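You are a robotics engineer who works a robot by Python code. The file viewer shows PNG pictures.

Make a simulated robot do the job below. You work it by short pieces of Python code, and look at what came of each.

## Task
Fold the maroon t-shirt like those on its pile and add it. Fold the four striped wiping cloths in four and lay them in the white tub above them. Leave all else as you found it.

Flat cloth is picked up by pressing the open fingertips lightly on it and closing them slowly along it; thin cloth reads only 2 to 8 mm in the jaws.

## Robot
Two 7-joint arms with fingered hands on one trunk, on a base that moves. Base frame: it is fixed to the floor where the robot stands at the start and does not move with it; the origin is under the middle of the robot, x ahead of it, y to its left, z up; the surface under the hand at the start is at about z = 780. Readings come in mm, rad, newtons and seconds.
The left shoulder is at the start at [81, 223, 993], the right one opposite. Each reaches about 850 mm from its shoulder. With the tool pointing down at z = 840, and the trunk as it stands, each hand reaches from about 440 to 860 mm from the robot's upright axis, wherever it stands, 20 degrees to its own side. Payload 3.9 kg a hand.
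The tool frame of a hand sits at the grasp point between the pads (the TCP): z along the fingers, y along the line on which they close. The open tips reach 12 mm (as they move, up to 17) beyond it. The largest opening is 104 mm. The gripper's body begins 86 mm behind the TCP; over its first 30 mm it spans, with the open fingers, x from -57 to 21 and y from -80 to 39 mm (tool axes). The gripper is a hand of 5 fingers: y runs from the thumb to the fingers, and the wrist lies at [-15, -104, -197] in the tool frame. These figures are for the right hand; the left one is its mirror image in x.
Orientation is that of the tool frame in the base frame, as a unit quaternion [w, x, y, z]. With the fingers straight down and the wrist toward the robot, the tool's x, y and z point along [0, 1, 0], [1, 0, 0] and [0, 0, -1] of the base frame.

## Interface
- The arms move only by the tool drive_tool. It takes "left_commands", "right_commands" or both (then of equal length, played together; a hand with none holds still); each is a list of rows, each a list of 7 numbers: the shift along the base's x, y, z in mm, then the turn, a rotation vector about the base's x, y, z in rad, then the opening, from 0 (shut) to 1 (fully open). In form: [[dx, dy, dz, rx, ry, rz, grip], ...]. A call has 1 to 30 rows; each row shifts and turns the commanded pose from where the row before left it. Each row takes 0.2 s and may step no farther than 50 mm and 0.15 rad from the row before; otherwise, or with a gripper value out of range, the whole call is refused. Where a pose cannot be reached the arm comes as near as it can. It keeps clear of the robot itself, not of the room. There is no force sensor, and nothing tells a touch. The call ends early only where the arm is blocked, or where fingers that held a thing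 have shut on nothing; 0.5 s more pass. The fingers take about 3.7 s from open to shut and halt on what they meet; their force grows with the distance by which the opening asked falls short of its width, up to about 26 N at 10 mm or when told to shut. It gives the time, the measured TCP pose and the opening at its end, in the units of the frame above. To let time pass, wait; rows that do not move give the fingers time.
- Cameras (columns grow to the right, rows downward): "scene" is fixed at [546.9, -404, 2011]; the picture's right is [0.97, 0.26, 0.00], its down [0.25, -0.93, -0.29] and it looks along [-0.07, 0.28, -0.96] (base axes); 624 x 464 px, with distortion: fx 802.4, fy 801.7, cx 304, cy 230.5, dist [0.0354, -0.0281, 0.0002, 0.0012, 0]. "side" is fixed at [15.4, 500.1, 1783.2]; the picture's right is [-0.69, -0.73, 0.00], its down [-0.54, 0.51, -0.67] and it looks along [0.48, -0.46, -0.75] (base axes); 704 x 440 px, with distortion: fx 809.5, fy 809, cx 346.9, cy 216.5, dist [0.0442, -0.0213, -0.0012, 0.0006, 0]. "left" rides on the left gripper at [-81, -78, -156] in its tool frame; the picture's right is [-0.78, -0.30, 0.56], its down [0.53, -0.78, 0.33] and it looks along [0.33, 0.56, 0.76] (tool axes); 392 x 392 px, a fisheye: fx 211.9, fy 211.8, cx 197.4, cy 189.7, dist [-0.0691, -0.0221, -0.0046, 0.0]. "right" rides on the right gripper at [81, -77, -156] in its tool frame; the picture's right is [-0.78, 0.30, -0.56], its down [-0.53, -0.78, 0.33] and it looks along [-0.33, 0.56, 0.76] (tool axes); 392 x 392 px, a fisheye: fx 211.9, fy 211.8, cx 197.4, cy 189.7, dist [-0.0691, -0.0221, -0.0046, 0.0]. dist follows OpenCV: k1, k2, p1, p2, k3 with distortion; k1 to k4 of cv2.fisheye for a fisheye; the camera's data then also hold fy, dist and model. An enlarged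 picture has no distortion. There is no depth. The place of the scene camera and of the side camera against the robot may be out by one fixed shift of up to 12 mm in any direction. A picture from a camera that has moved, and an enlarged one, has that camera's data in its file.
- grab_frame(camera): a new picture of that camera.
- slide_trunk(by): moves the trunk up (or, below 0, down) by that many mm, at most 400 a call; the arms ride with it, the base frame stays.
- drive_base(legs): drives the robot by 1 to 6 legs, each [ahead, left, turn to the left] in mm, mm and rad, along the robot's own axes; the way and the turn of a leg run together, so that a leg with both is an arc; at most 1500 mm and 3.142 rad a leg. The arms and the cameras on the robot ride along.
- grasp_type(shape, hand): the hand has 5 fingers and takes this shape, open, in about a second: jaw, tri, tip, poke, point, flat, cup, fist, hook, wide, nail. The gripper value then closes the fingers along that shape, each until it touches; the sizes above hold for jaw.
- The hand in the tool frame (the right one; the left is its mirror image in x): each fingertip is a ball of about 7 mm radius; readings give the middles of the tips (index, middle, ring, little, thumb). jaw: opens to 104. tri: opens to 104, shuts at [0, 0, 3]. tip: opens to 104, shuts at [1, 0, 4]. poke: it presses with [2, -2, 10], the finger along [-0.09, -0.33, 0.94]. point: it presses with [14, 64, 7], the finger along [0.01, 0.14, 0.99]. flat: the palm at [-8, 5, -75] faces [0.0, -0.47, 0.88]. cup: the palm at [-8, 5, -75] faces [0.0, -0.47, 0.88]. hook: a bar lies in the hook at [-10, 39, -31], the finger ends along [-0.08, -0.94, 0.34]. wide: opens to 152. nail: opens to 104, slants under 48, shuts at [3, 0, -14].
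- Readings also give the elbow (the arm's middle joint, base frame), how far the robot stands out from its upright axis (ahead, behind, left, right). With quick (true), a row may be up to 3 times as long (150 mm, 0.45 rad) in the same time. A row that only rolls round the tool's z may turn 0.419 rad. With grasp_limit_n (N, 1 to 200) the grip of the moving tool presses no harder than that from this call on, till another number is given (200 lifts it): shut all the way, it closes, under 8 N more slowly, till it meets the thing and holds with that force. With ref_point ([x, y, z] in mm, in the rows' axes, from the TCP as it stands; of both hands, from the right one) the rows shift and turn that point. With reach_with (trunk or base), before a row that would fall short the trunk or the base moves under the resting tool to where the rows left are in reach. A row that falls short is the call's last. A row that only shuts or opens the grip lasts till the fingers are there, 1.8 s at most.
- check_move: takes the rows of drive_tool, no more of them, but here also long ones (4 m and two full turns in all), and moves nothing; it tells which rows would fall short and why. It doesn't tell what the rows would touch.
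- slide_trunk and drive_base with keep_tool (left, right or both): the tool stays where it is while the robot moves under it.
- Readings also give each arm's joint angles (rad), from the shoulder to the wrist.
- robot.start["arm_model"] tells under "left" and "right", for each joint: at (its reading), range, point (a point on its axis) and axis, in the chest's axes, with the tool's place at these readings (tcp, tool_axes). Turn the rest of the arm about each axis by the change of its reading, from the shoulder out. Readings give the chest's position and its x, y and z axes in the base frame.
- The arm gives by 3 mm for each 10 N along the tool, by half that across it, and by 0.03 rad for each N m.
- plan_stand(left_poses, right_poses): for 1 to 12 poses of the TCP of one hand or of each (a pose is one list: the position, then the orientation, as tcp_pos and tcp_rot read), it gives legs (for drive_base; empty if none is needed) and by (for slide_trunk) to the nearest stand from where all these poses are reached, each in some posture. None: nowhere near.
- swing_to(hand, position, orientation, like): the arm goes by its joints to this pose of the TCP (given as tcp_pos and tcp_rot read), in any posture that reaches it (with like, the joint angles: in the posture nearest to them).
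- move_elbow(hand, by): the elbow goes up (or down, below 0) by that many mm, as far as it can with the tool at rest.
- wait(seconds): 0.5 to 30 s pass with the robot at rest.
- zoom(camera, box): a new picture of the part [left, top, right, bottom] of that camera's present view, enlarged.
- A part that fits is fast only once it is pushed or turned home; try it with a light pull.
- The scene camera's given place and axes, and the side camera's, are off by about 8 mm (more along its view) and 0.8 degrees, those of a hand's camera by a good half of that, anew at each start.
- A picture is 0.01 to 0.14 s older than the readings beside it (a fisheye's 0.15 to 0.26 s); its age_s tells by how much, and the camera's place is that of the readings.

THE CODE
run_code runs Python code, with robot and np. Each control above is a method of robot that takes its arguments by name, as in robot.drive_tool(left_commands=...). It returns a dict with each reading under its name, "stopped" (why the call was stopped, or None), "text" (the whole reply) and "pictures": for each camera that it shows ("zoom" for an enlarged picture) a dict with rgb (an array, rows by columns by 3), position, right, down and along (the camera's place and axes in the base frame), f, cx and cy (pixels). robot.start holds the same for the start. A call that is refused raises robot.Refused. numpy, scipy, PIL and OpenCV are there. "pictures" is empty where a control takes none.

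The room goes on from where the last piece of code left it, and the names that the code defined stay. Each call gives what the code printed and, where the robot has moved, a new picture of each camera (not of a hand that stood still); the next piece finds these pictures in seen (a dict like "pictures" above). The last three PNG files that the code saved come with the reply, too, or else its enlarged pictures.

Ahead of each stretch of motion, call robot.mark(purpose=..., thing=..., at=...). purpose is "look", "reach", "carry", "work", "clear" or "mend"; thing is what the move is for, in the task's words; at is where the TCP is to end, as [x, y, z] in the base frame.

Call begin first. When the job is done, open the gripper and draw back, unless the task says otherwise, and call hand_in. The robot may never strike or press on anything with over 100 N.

Request:
begin()

```text
The code runs in /workdir/runs/start0.
t: 0.0
left_tcp_pos: [577.2, 179.9, 1015.3]
left_tcp_rot: [-0.001, 0.707, 0.707, -0.001]
left_gripper_width: 103.8
left_shape: jaw
left_fingertips: [[-5.6, 57.5, 3.5], [10.6, 59.1, 3.6], [28.4, 59.8, -0.3], [43.0, 56.8, -18.6], [0.1, -59.3, 2.2]]
left_joint angles: [2.066, 0.7, -1.185, 1.689, 1.279, -1.717, 0.909]
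left_elbow: [334.0, 420.0, 1064.0]
right_tcp_pos: [555.9, -222.8, 953.5]
right_tcp_rot: [-0.001, 0.707, 0.707, -0.001]
right_gripper_width: 103.8
right_shape: jaw
right_fingertips: [[5.8, 58.2, 3.0], [-10.6, 59.0, 4.3], [-27.6, 58.7, 0.1], [-42.8, 57.1, -19.9], [0.3, -58.4, 1.6]]
right_joint angles: [1.815, 0.857, -1.026, 1.892, -1.955, 1.714, -2.25]
right_elbow: [308.0, -459.9, 1002.0]
trunk travel left (down, up): [-125.0, 266.0]
robot x, y, heading: [0.1, 2.4, 0.003]
stands out: [650.0, 440.0, 500.0, 540.0]
chest position: [44.8, -0.2, 1002.0]
chest axes: [[0.968, 0.0001, -0.2509], [0.0, 1.0, 0.0002], [0.2509, -0.0002, 0.968]]
at 0 s; pictures: scene, right, left, side
```

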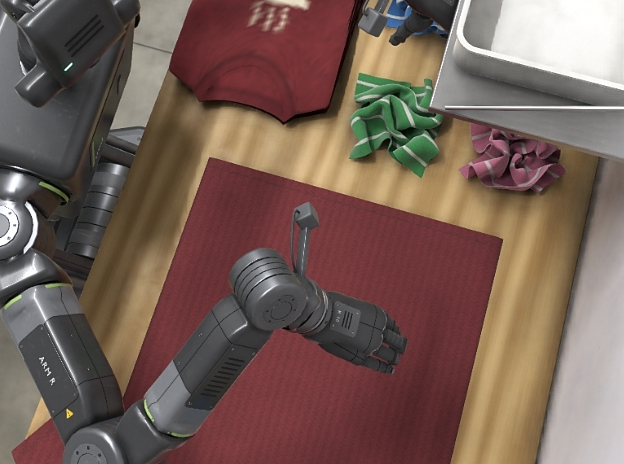

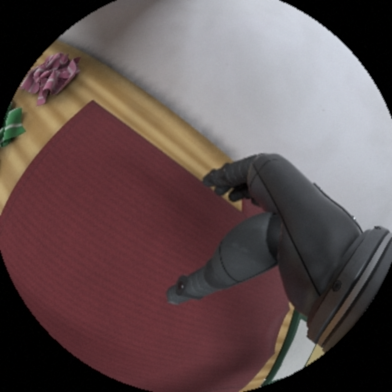

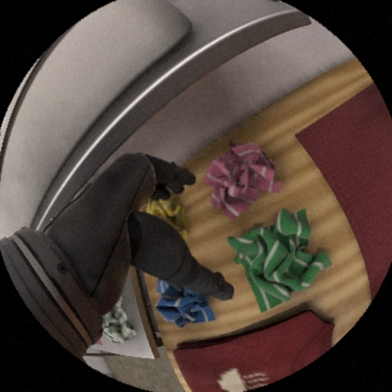

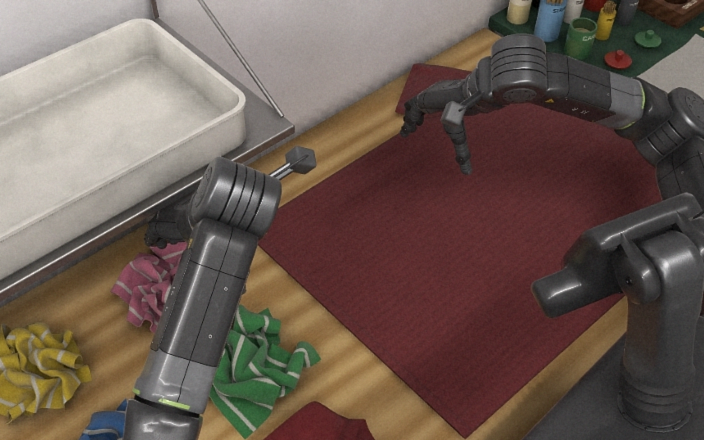

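```python
import numpy as np, cv2
from PIL import Image
print(robot.start.keys())
for k,v in robot.start['pictures'].items():
    print(k,{a:b for a,b in v.items() if a!='rgb'})
print(robot.start['arm_model'])
def save(img,name,scale=1):
    im=Image.fromarray(np.asarray(img).astype(np.uint8))
    if scale!=1: im=im.resize((int(im.width*scale),int(im.height*scale)),Image.LANCZOS)
    im.save(name)
P=robot.start['pictures']
save(P['scene']['rgb'],'scene.png',2)
save(P['side']['rgb'],'side.png',2)
save(P['left']['rgb'],'left.png',2.5)
```

```text
dict_keys(['stopped', 'text', 't', 'left_tcp_pos', 'left_tcp_rot', 'left_gripper_width', 'left_shape', 'left_fingertips', 'left_joint angles', 'left_elbow', 'right_tcp_pos', 'right_tcp_rot', 'right_gripper_width', 'right_shape', 'right_fingertips', 'right_joint angles', 'right_elbow', 'trunk travel left (down, up)', 'robot x, y, heading', 'stands out', 'chest position', 'chest axes', 'pictures', 'arm_model'])
scene {'position': array([ 546.9, -404. , 2011. ]), 'right': array([0.9661, 0.2582, 0.    ]), 'down': array([ 0.2473, -0.9251, -0.2883]), 'along': array([-0.0744,  0.2785, -0.9575]), 'f': 802.4, 'cx': 304.0, 'cy': 230.5, 'fy': 801.7, 'dist': array([ 0.0354, -0.0281,  0.0002,  0.0012,  0.    ]), 'model': 'radial', 'age_s': 0.107}
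right {'position': array([ 477.5, -141.4, 1110.5]), 'right': array([ 0.2982, -0.7764,  0.5553]), 'down': array([-0.7771, -0.5352, -0.3311]), 'along': array([ 0.5543, -0.3328, -0.763 ]), 'f': 211.9, 'cx': 197.4, 'cy': 189.7, 'fy': 211.8, 'dist': array([-0.0691, -0.0221, -0.0046,  0.    ]), 'model': 'fisheye', 'age_s': 0.234}
left {'position': array([ 499.7,   98.4, 1171.1]), 'right': array([-0.2964, -0.776 , -0.5567]), 'down': array([-0.7779,  0.5343, -0.3306]), 'along': array([ 0.554 ,  0.3351, -0.7621]), 'f': 211.9, 'cx': 197.4, 'cy': 189.7, 'fy': 211.8, 'dist': array([-0.0691, -0.0221, -0.0046,  0.    ]), 'model': 'fisheye', 'age_s': 0.171}
side {'position': array([  15.4,  500.1, 1783.2]), 'right': array([-0.6856, -0.728 ,  0.    ]), 'down': array([-0.5429,  0.5113, -0.6662]), 'along': array([ 0.485 , -0.4567, -0.7458]), 'f': 809.5, 'cx': 346.9, 'cy': 216.5, 'fy': 809.0, 'dist': array([ 0.0442, -0.0213, -0.0012,  0.0006,  0.    ]), 'model': 'radial', 'age_s': 0.083}
{'left': {'at': [2.06595, 0.7004, -1.18578, 1.69, 1.27898, -1.71723, 0.90897], 'range': [[-1.15192, 2.96706], [-0.40143, 2.56563], [-2.56563, 2.56563], [0.03491, 2.51327], [-2.86234, 2.86234], [-2.00713, 2.00713], [-3.00197, 3.00197]], 'point': [[37.0, 153.8, 0.1], [37.1, 223.3, 0.1], [103.1, 286.6, 35.9], [264.0, 420.3, 132.0], [303.6, 355.9, 195.6], [357.7, 195.5, 312.3], [400.8, 195.5, 278.2]], 'axis': [[-0.0001, -1.0, 0.0002], [-0.4776, 0.0002, 0.8786], [-0.6718, -0.6446, -0.3651], [0.6553, -0.2874, -0.6985], [-0.263, 0.7801, -0.5676], [-0.4897, -0.6149, -0.6182], [-0.784, 0.0003, 0.6208]], 'slides': [False, False, False, False, False, False, False], 'tcp': [508.6, 180.4, 147.9], 'tool_axes': [[0.0, 1.0, -0.0004], [0.9676, 0.0001, 0.2525], [0.2525, -0.0004, -0.9676]]}, 'right': {'at': [1.81532, 0.85748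, -1.02556, 1.89229, -1.95512, 1.71479, -2.2506], 'range': [[-1.15192, 2.96706], [-0.40143, 2.56563], [-2.56563, 2.56563], [0.03491, 2.51327], [-2.86234, 2.86234], [-2.00713, 2.00713], [-3.00197, 3.00197]], 'point': [[37.0, -153.3, 0.1], [37.0, -222.8, 0.2], [99.4, -297.1, 15.9], [254.8, -459.4, 65.9], [296.5, -395.7, 128.9], [352.9, -237.4, 247.4], [396.0, -237.4, 213.3]], 'axis': [[-0.0001, -1.0, 0.0002], [0.2448, -0.0002, -0.9696], [0.6343, -0.7562, 0.1603], [-0.5896, -0.3391, 0.7331], [0.274, 0.7699, 0.5764], [-0.4833, 0.6284, -0.6095], [0.7836, 0.0, -0.6213]], 'slides': [False, False, False, False, False, False, False], 'tcp': [503.6, -222.4, 82.9], 'tool_axes': [[-0.0002, 1.0, -0.0002], [0.9678, 0.0002, 0.2519], [0.2519, -0.0001, -0.9678]]}}
at 0 s; pictures: scene.png, side.png, left.png
```

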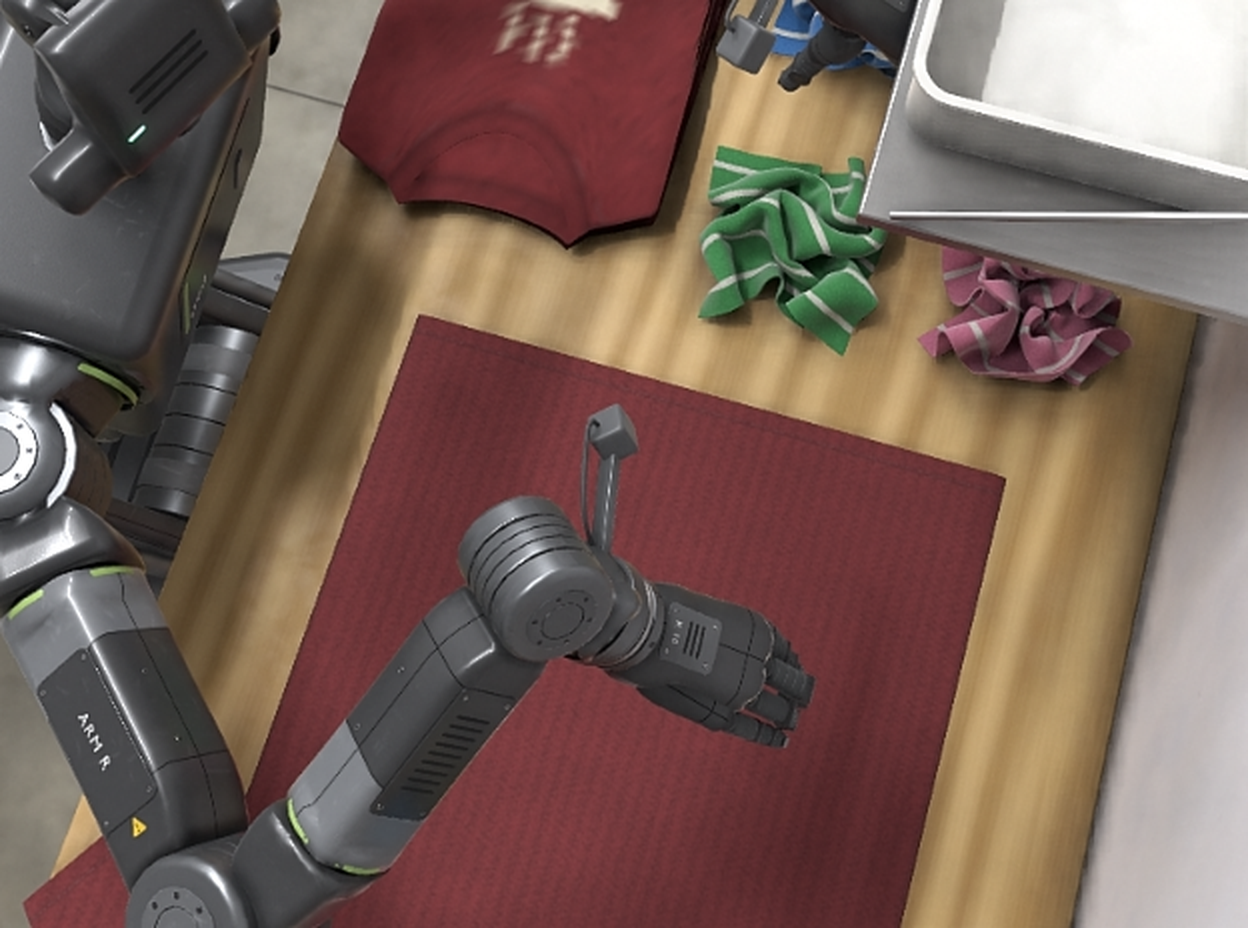

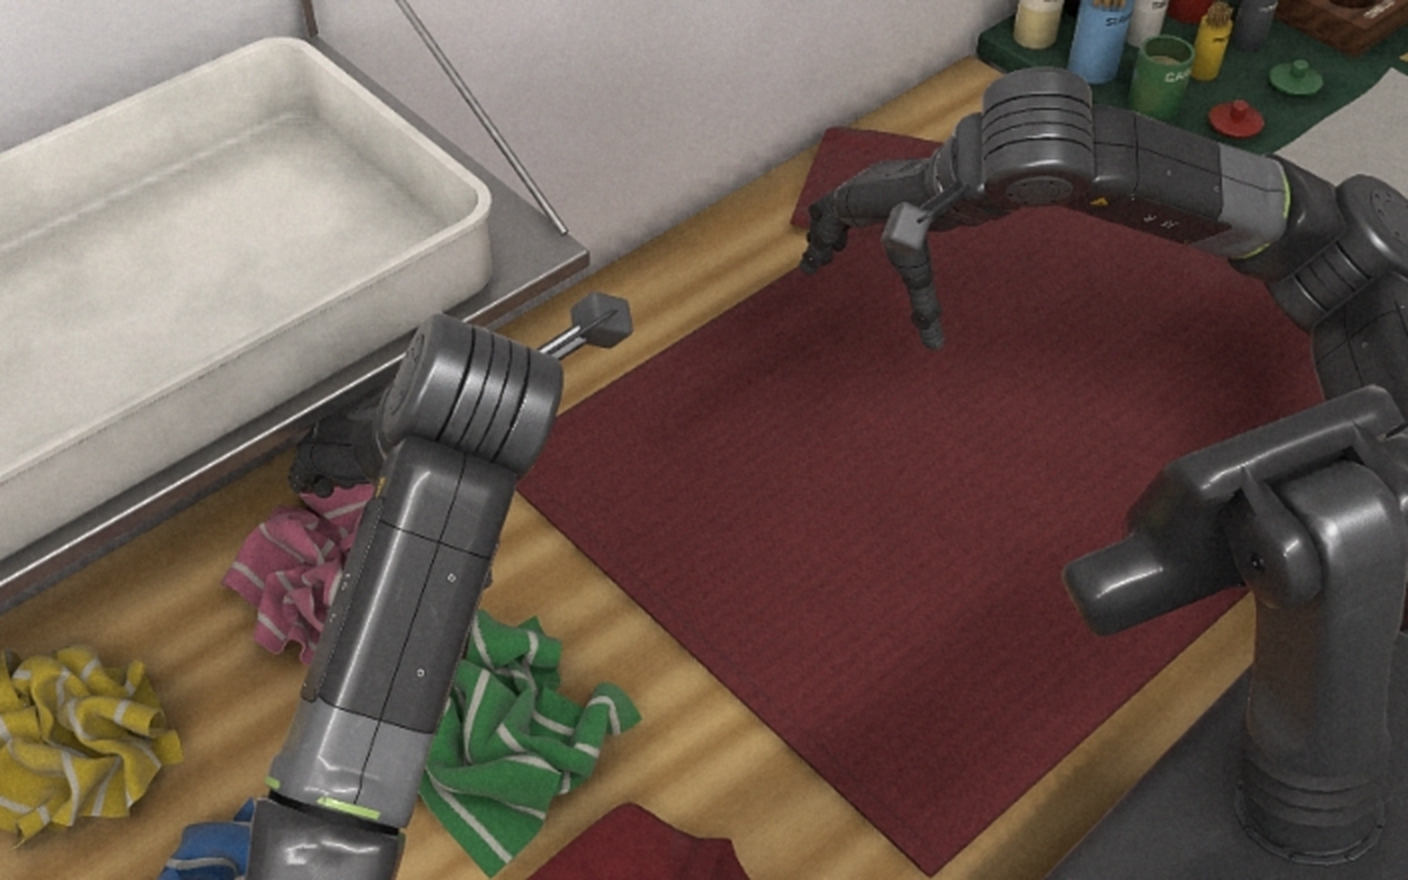

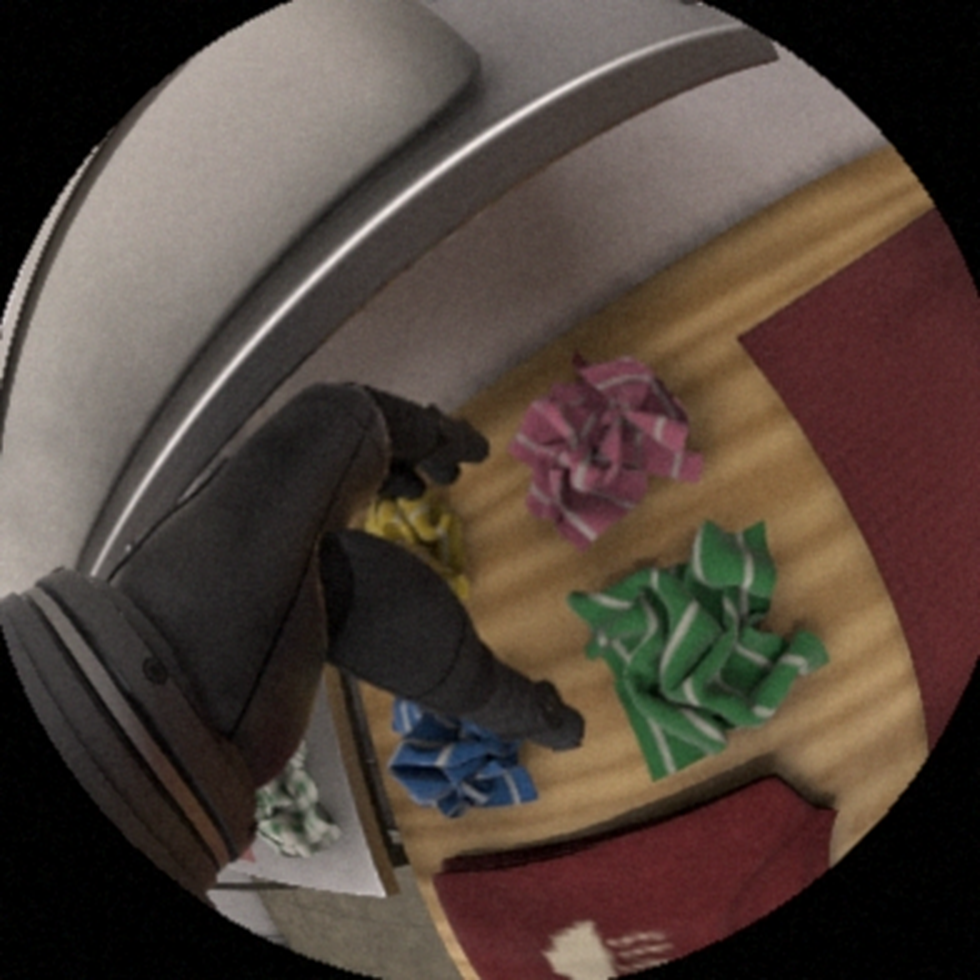

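```python
def Rcam(c): return np.array([c['right'],c['down'],c['along']])
def proj(c,X):
    X=np.asarray(X,float); sh=X.shape[:-1]; X=X.reshape(-1,3)
    p=(X-np.asarray(c['position']))@Rcam(c).T
    f=c['f']; fy=c.get('fy',f); m=c.get('model',None); d=c.get('dist',None)
    if m=='fisheye':
        r=np.hypot(p[:,0],p[:,1]); th=np.arctan2(r,p[:,2])
        td=th*(1+d[0]*th**2+d[1]*th**4+d[2]*th**6+d[3]*th**8)
        td=np.where(th>1.25,50,td)
        s=td/np.maximum(r,1e-9); x=p[:,0]*s; y=p[:,1]*s
    else:
        x=p[:,0]/p[:,2]; y=p[:,1]/p[:,2]
        if d is not None and m=='radial':
            r2=np.minimum(x*x+y*y,1.0); k=1+d[0]*r2+d[1]*r2**2+d[4]*r2**3
            x,y=x*k+2*d[2]*x*y+d[3]*(r2+2*x*x), y*k+d[2]*(r2+2*y*y)+2*d[3]*x*y
    return np.stack([f*x+c['cx'],fy*y+c['cy']],-1).reshape(sh+(2,))
def ray(c,uv):
    f=c['f']; fy=c.get('fy',f); m=c.get('model',None); d=c.get('dist',None)
    x=(uv[0]-c['cx'])/f; y=(uv[1]-c['cy'])/fy
    if m=='fisheye':
        td=np.hypot(x,y); th=td
        for i in range(30):
            g=th*(1+d[0]*th**2+d[1]*th**4+d[2]*th**6+d[3]*th**8)-td
            dg=1+3*d[0]*th**2+5*d[1]*th**4+7*d[2]*th**6
            th-=g/dg
        v=np.array([x/max(td,1e-9)*np.sin(th),y/max(td,1e-9)*np.sin(th),np.cos(th)])
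    else:
        if d is not None and m=='radial':
            x0,y0=x,y
            for i in range(20):
                r2=x*x+y*y; k=1+d[0]*r2+d[1]*r2**2+d[4]*r2**3
                x,y=(x0-2*d[2]*x*y-d[3]*(r2+2*x*x))/k,(y0-d[2]*(r2+2*y*y)-2*d[3]*x*y)/k
        v=np.array([x,y,1.]); v/=np.linalg.norm(v)
    return Rcam(c).T@v
def onz(c,uv,z=780):
    r=ray(c,uv); p=np.asarray(c['position']); return p+r*(z-p[2])/r[2]
def tri(*obs):
    A=np.zeros((3,3)); b=np.zeros(3); rs=[]
    for c,uv in obs:
        r=ray(c,uv); M=np.eye(3)-np.outer(r,r); A+=M; b+=M@np.asarray(c['position']); rs.append((M,np.asarray(c['position'])))
    X=np.linalg.solve(A,b)
    return X.round(1),[round(float(np.linalg.norm(M@(X-p))),1) for M,p in rs]
def topdown(c,xr=(100,950),yr=(-900,700),z=780,s=0.8,grid=100,gain=1.0):
    # picture: up = +x, left = +y
    xs=np.arange(xr[1],xr[0],-1/s); ys=np.arange(yr[1],yr[0],-1/s)
    Y,X=np.meshgrid(ys,xs)
    uv=proj(c,np.stack([X,Y,np.full_like(X,z)],-1)).astype(np.float32)
    im=cv2.remap(np.ascontiguousarray(c['rgb']),uv[...,0],uv[...,1],cv2.INTER_CUBIC)
    im=np.clip(im.astype(float)*gain,0,255).astype(np.uint8)
    if grid:
        ov=im.copy()
        for x in range(int(np.ceil(xr[0]/grid)*grid),int(xr[1])+1,grid):
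            r=int(round((xr[1]-x)*s)); cv2.line(ov,(0,r),(im.shape[1],r),(0,255,255),1)
        for y in range(int(np.ceil(yr[0]/grid)*grid),int(yr[1])+1,grid):
            r=int(round((yr[1]-y)*s)); cv2.line(ov,(r,0),(r,im.shape[0]),(0,255,255),1)
        im=cv2.addWeighted(im,0.75,ov,0.25,0)
        for x in range(int(np.ceil(xr[0]/grid)*grid),int(xr[1])+1,grid):
            r=int(round((xr[1]-x)*s)); cv2.putText(im,str(x),(2,r-2),0,0.4,(255,255,0),1)
        for y in range(int(np.ceil(yr[0]/grid)*grid),int(yr[1])+1,grid):
            r=int(round((yr[1]-y)*s)); cv2.putText(im,str(y),(r+2,12),0,0.4,(255,255,0),1)
    return im
save(topdown(P['scene']),'td_scene.png')
save(topdown(P['side']),'td_side.png')
a=topdown(P['left'],gain=1.3); b=topdown(P['right'],gain=1.3)
save(np.vstack([a,b]),'td_hands.png')
```

```text
at 0 s; pictures: td_scene.png, td_side.png, td_hands.png
```

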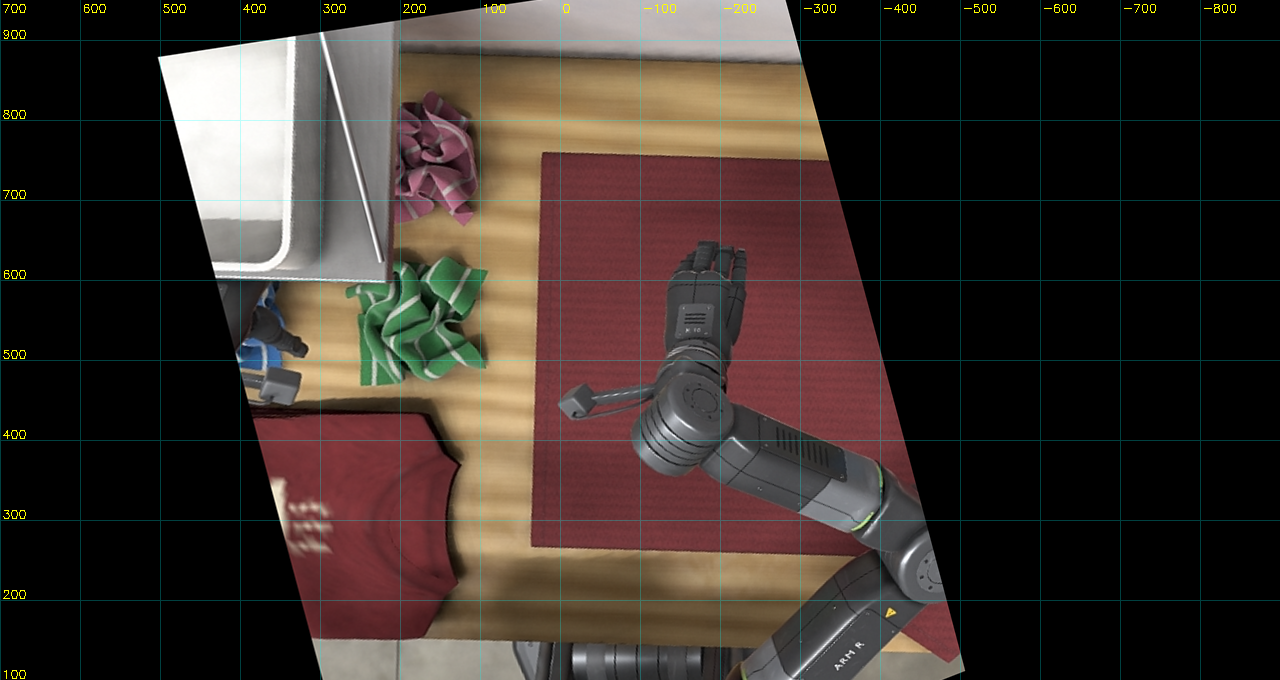

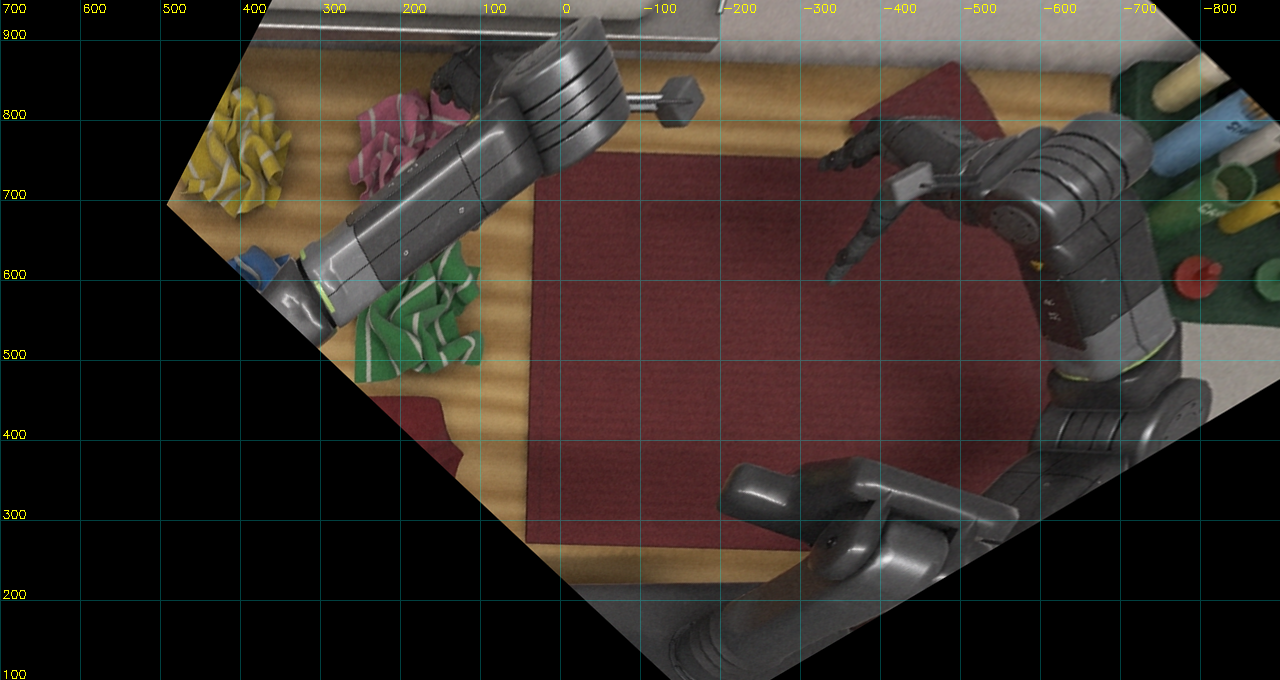

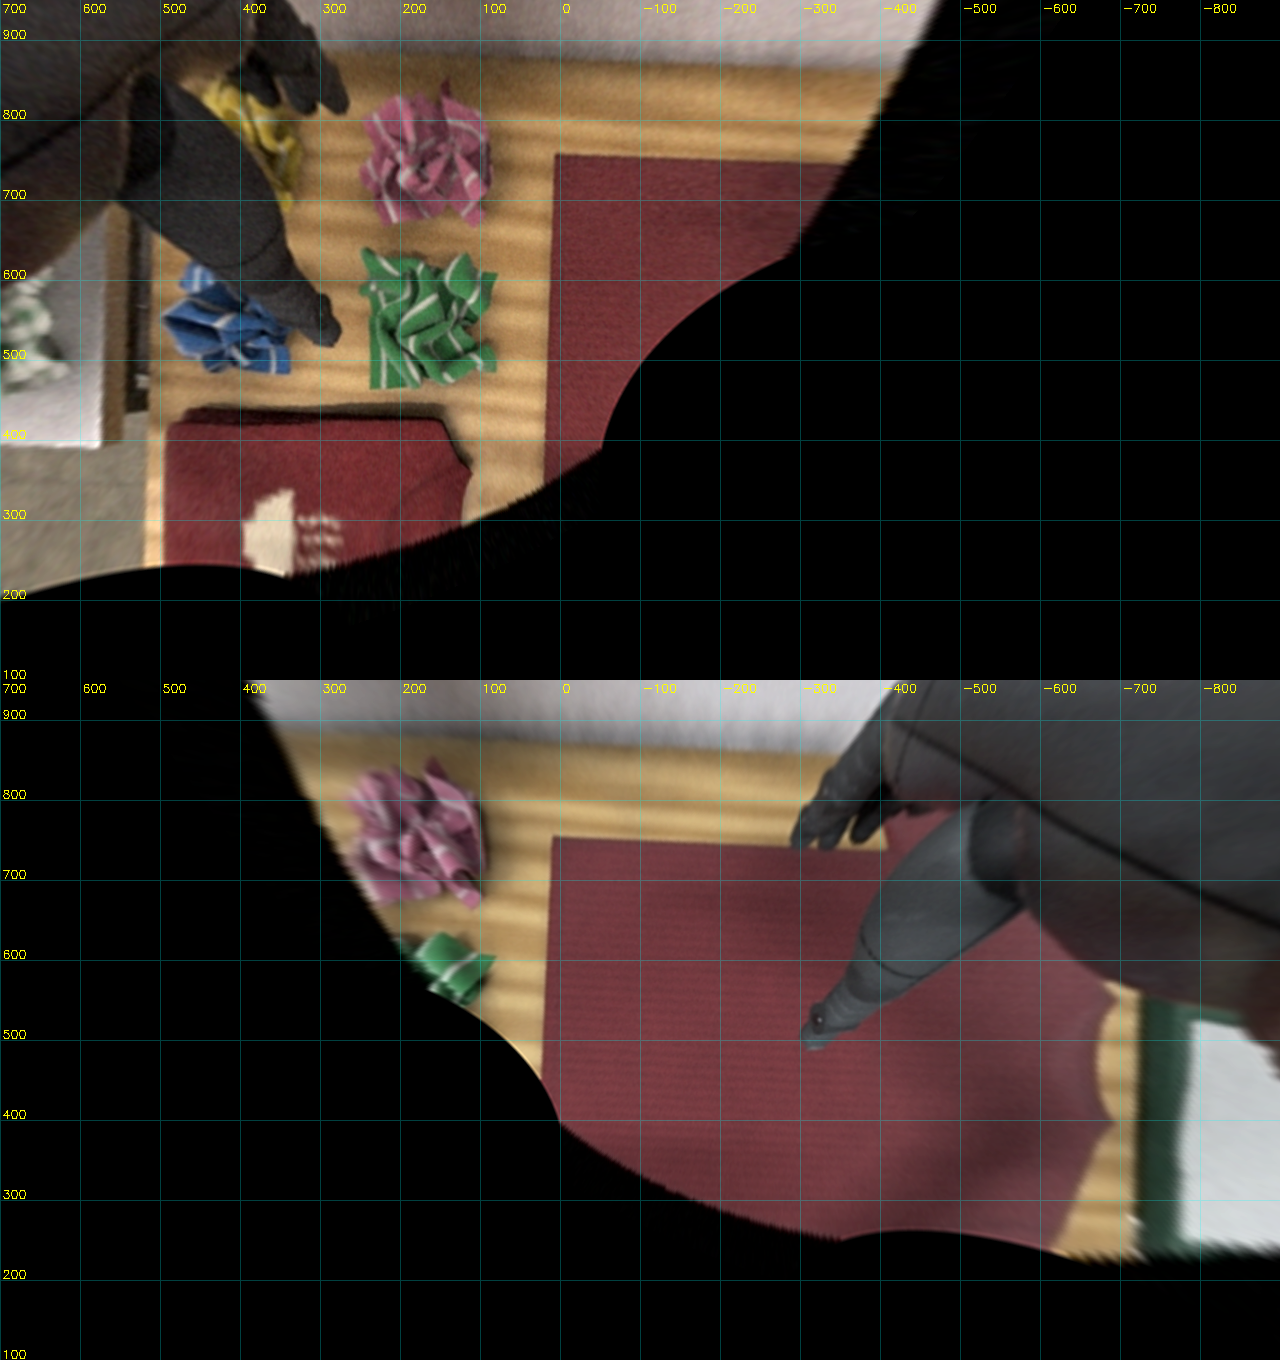

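```python
z1=robot.zoom(camera='scene',box=[160,0,380,165])['pictures']['zoom']
z2=robot.zoom(camera='left',box=[150,270,350,392])['pictures']['zoom']
z3=robot.zoom(camera='side',box=[200,330,400,440])['pictures']['zoom']
print({a:b for a,b in z1.items() if a!='rgb'},z1['rgb'].shape)
print({a:b for a,b in z2.items() if a!='rgb'},z2['rgb'].shape)
def gam(im,g=0.7): return (255*(np.asarray(im)/255.)**g).astype(np.uint8)
save(gam(z1['rgb']),'z1.png',1.5);save(gam(z2['rgb']),'z2.png',1.5);save(gam(z3['rgb']),'z3.png',1.5)
```

```text
{'position': array([ 546.9, -404. , 2011. ]), 'right': array([0.9661, 0.2582, 0.    ]), 'down': array([ 0.2473, -0.9251, -0.2883]), 'along': array([-0.0744,  0.2785, -0.9575]), 'f': 2235.0, 'cx': 406.6, 'cy': 640.9, 'age_s': 0.107} (458, 624, 3)
{'position': array([ 499.7,   98.4, 1171.1]), 'right': array([-0.2964, -0.776 , -0.5567]), 'down': array([-0.7779,  0.5343, -0.3306]), 'along': array([ 0.554 ,  0.3351, -0.7621]), 'f': 91.4, 'cx': 195.8, 'cy': 195.8, 'age_s': 0.171} (392, 392, 3)
at 0 s; pictures: z1.png, z2.png, z3.png
```

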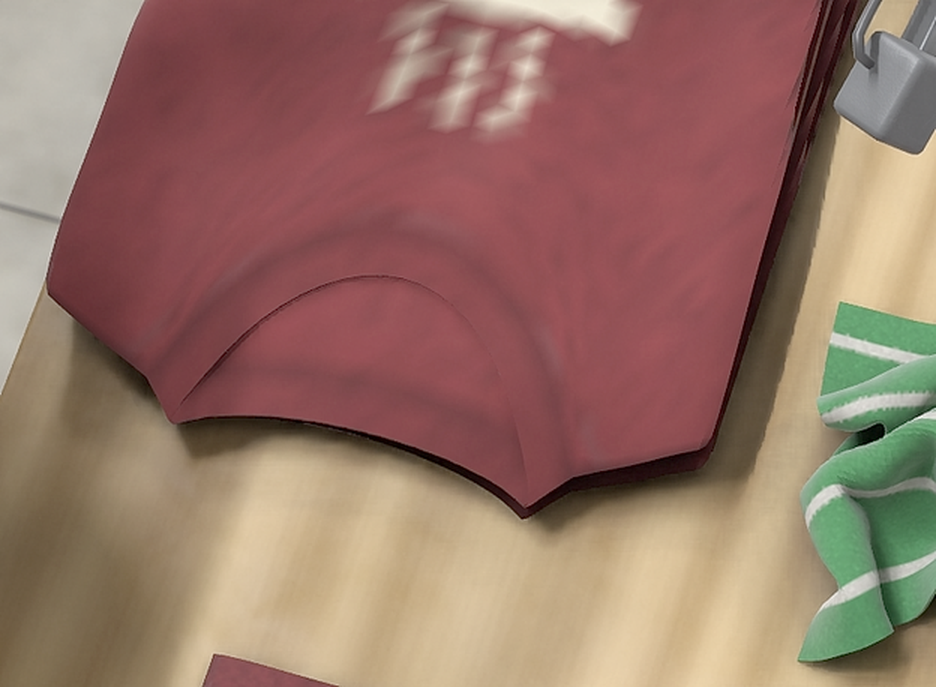

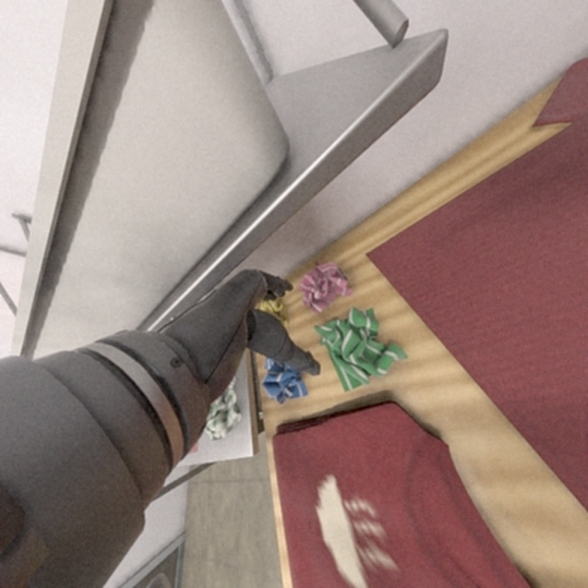

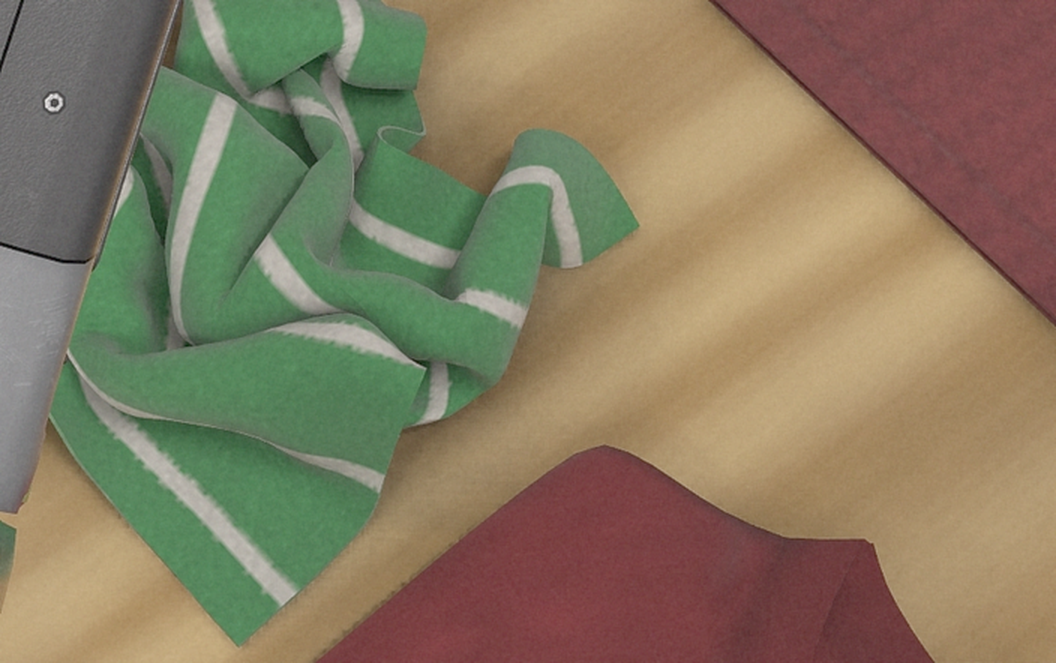

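```python
z2=robot.zoom(camera='left',box=[170,300,270,380])['pictures']['zoom']
print({a:b for a,b in z2.items() if a!='rgb'},z2['rgb'].shape)
zl=robot.zoom(camera='left',box=[0,0,392,392])['pictures']['zoom']
print({a:b for a,b in zl.items() if a!='rgb'},zl['rgb'].shape)
zr=robot.zoom(camera='right',box=[0,0,392,392])['pictures']['zoom']
print({a:b for a,b in zr.items() if a!='rgb'},zr['rgb'].shape)
save(gam(z2['rgb']),'z2.png',2)
save(np.vstack([topdown(zl,xr=(50,950),gain=1.3),topdown(zr,xr=(50,950),gain=1.3)]),'td.png')
save(np.hstack([zl['rgb'],zr['rgb']]),'zz.png',2)
```

```text
{'position': array([ 499.7,   98.4, 1171.1]), 'right': array([-0.2964, -0.776 , -0.5567]), 'down': array([-0.7779,  0.5343, -0.3306]), 'along': array([ 0.554 ,  0.3351, -0.7621]), 'f': 319.5, 'cx': 120.9, 'cy': -189.5, 'age_s': 0.171} (392, 392, 3)
{'position': array([ 499.7,   98.4, 1171.1]), 'right': array([-0.2964, -0.776 , -0.5567]), 'down': array([-0.7779,  0.5343, -0.3306]), 'along': array([ 0.554 ,  0.3351, -0.7621]), 'f': 91.4, 'cx': 195.8, 'cy': 195.8, 'age_s': 0.171} (392, 392, 3)
{'position': array([ 477.5, -141.4, 1110.5]), 'right': array([ 0.2982, -0.7764,  0.5553]), 'down': array([-0.7771, -0.5352, -0.3311]), 'along': array([ 0.5543, -0.3328, -0.763 ]), 'f': 91.4, 'cx': 195.8, 'cy': 195.8, 'age_s': 0.234} (392, 392, 3)
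at 0 s; pictures: z2.png, td.png, zz.png
```

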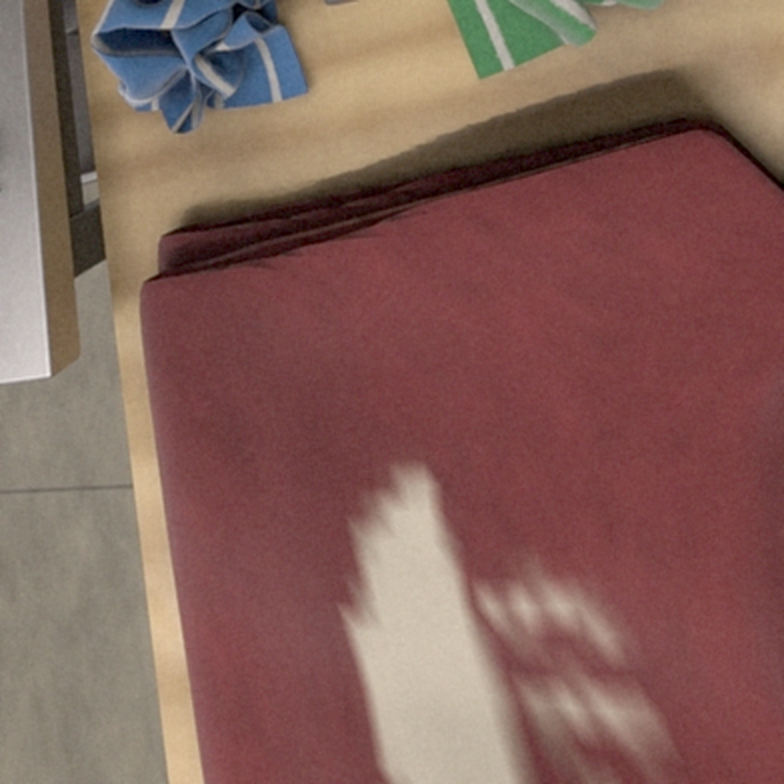

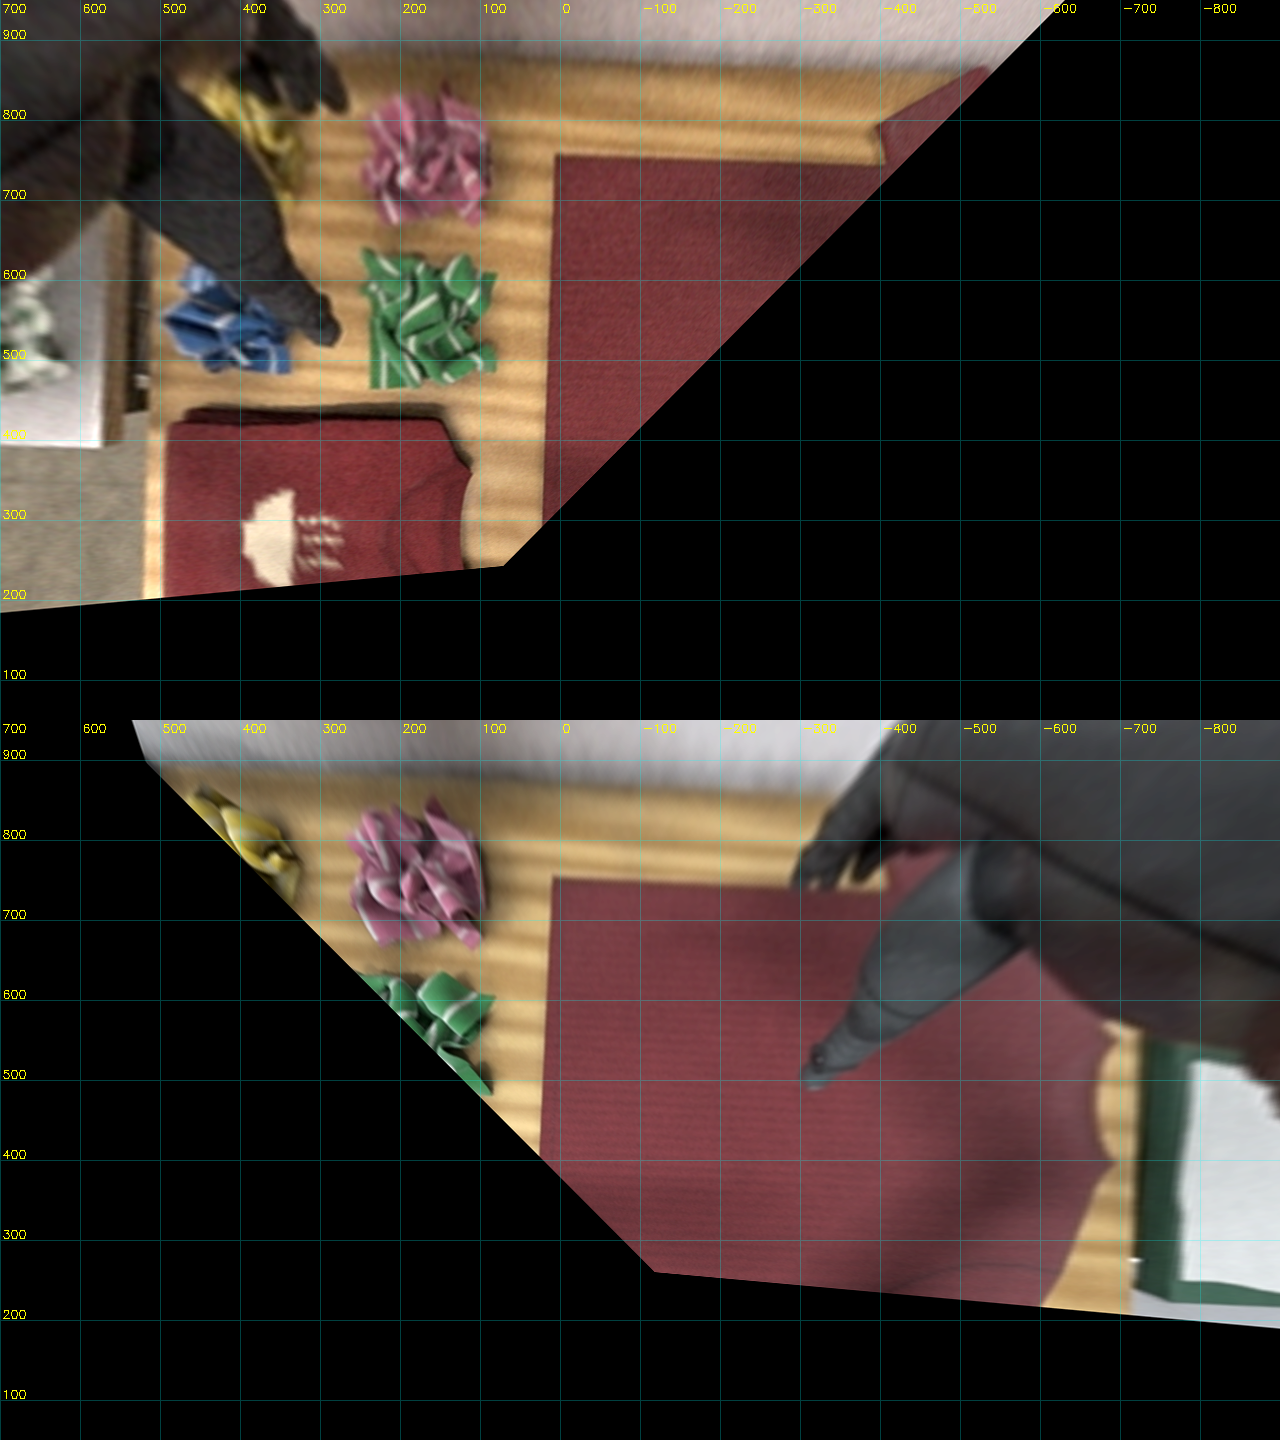

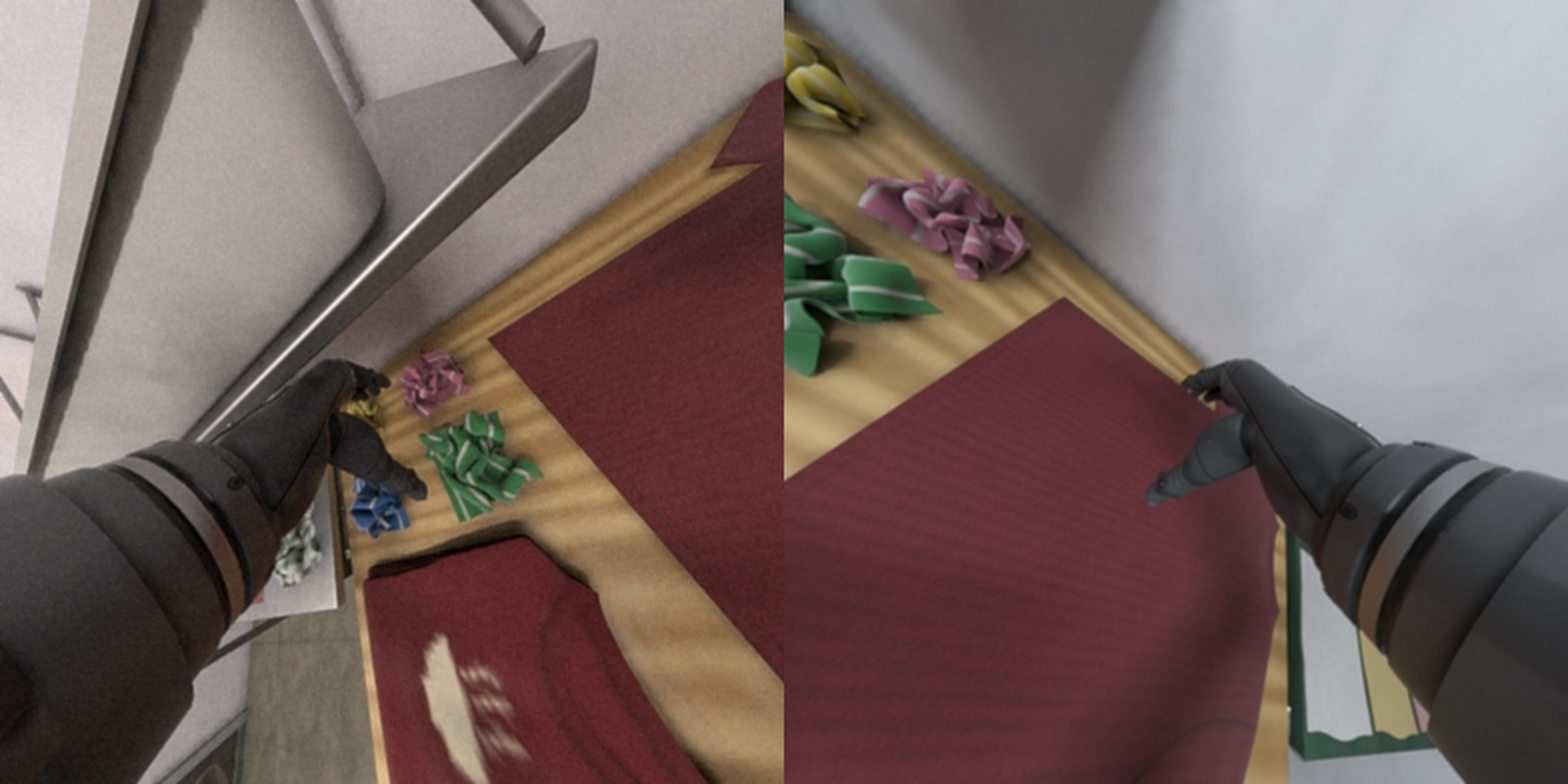

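```python
sc,sd=P['scene'],P['side']
print('shelf corner',tri((sc,(430.5,106)),(sd,(294,126))), tri((sc,(430.5,106)),(sd,(294,126)),(zl,(298,19.5))))
print('rod foot',tri((sc,(445,107)),(sd,(282,116)),(zl,(268,20))))
print('hem near',tri((sc,(210,157)),(sd,(466,437.5))))
print('hem far',tri((sc,(502.5,239)),(P['left'],(295,135)),(P['right'],(93,100))),tri((P['left'],(295,135)),(P['right'],(93,100))))
print('green c',tri((sc,(359,73)),(sd,(245,438))),tri((sc,(359,73)),(P['left'],(261,312))),tri((sd,(245,438)),(P['left'],(261,312))))
print('pile collar tip',tri((sc,(284,123)),(sd,(365,419.5))),tri((sc,(284,123)),(P['left'],(334,324))),tri((sd,(365,419.5)),(P['left'],(334,324))))
from scipy.spatial.transform import Rotation as Rot
def q2R(q): return Rot.from_quat([q[1],q[2],q[3],q[0]]).as_matrix()
def R2q(R):
    q=Rot.from_matrix(R).as_quat(); return [float(q[3]),float(q[0]),float(q[1]),float(q[2])]
def tips(st,h): return np.asarray(st[h+'_tcp_pos'])+np.asarray(st[h+'_fingertips'])@q2R(st[h+'_tcp_rot']).T
st=robot.start
zs=robot.zoom(camera='side',box=[380,80,500,190])['pictures']['zoom']
zc=robot.zoom(camera='scene',box=[340,0,460,90])['pictures']['zoom']
zc2=robot.zoom(camera='scene',box=[280,190,420,390])['pictures']['zoom']
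def drawpts(c,pts,scale=1,g=0.7,col=(0,255,0)):
    im=gam(c['rgb'],g); im=cv2.resize(im,None,fx=scale,fy=scale,interpolation=cv2.INTER_CUBIC)
    for p in proj(c,np.asarray(pts)):
        if np.all(np.abs(p)<5000): cv2.circle(im,(int(round((p[0]+.5)*scale-.5)),int(round((p[1]+.5)*scale-.5))),3,col,1)
    return im
allp=np.vstack([tips(st,'left'),tips(st,'right'),P['left']['position'],P['right']['position']])
save(drawpts(zs,allp,1.5),'a.png');save(drawpts(zc,allp,1.5),'b.png');save(drawpts(zc2,allp,1.5),'c.png')
```

```text
shelf corner (array([ 587.2,   44.9, 1129.4]), [3.1, 3.1]) (array([ 581.9,   39.5, 1136.2]), [2.6, 10.8, 11.9])
rod foot (array([ 600.4,   40.7, 1140. ]), [0.9, 11.8, 12.0])
hem near (array([270.3,  38.6, 777.2]), [2.3, 2.3])
hem far (array([755.2,  10.7, 784.9]), [9.8, 4.6, 5.6]) (array([754.2,   6.2, 781.9]), [0.6, 0.6])
green c (array([471.6, 253.2, 775.6]), [3.4, 3.4]) (array([472.7, 209.3, 856.3]), [1.7, 1.7]) (array([470. , 247.9, 769.5]), [9.1, 9.1])
pile collar tip (array([375. , 123.6, 791.6]), [3.5, 3.5]) (array([375.8, 109. , 823.2]), [1.2, 1.2]) (array([371.3, 119. , 798.3]), [9.8, 9.8])
at 0 s; pictures: a.png, b.png, c.png
```

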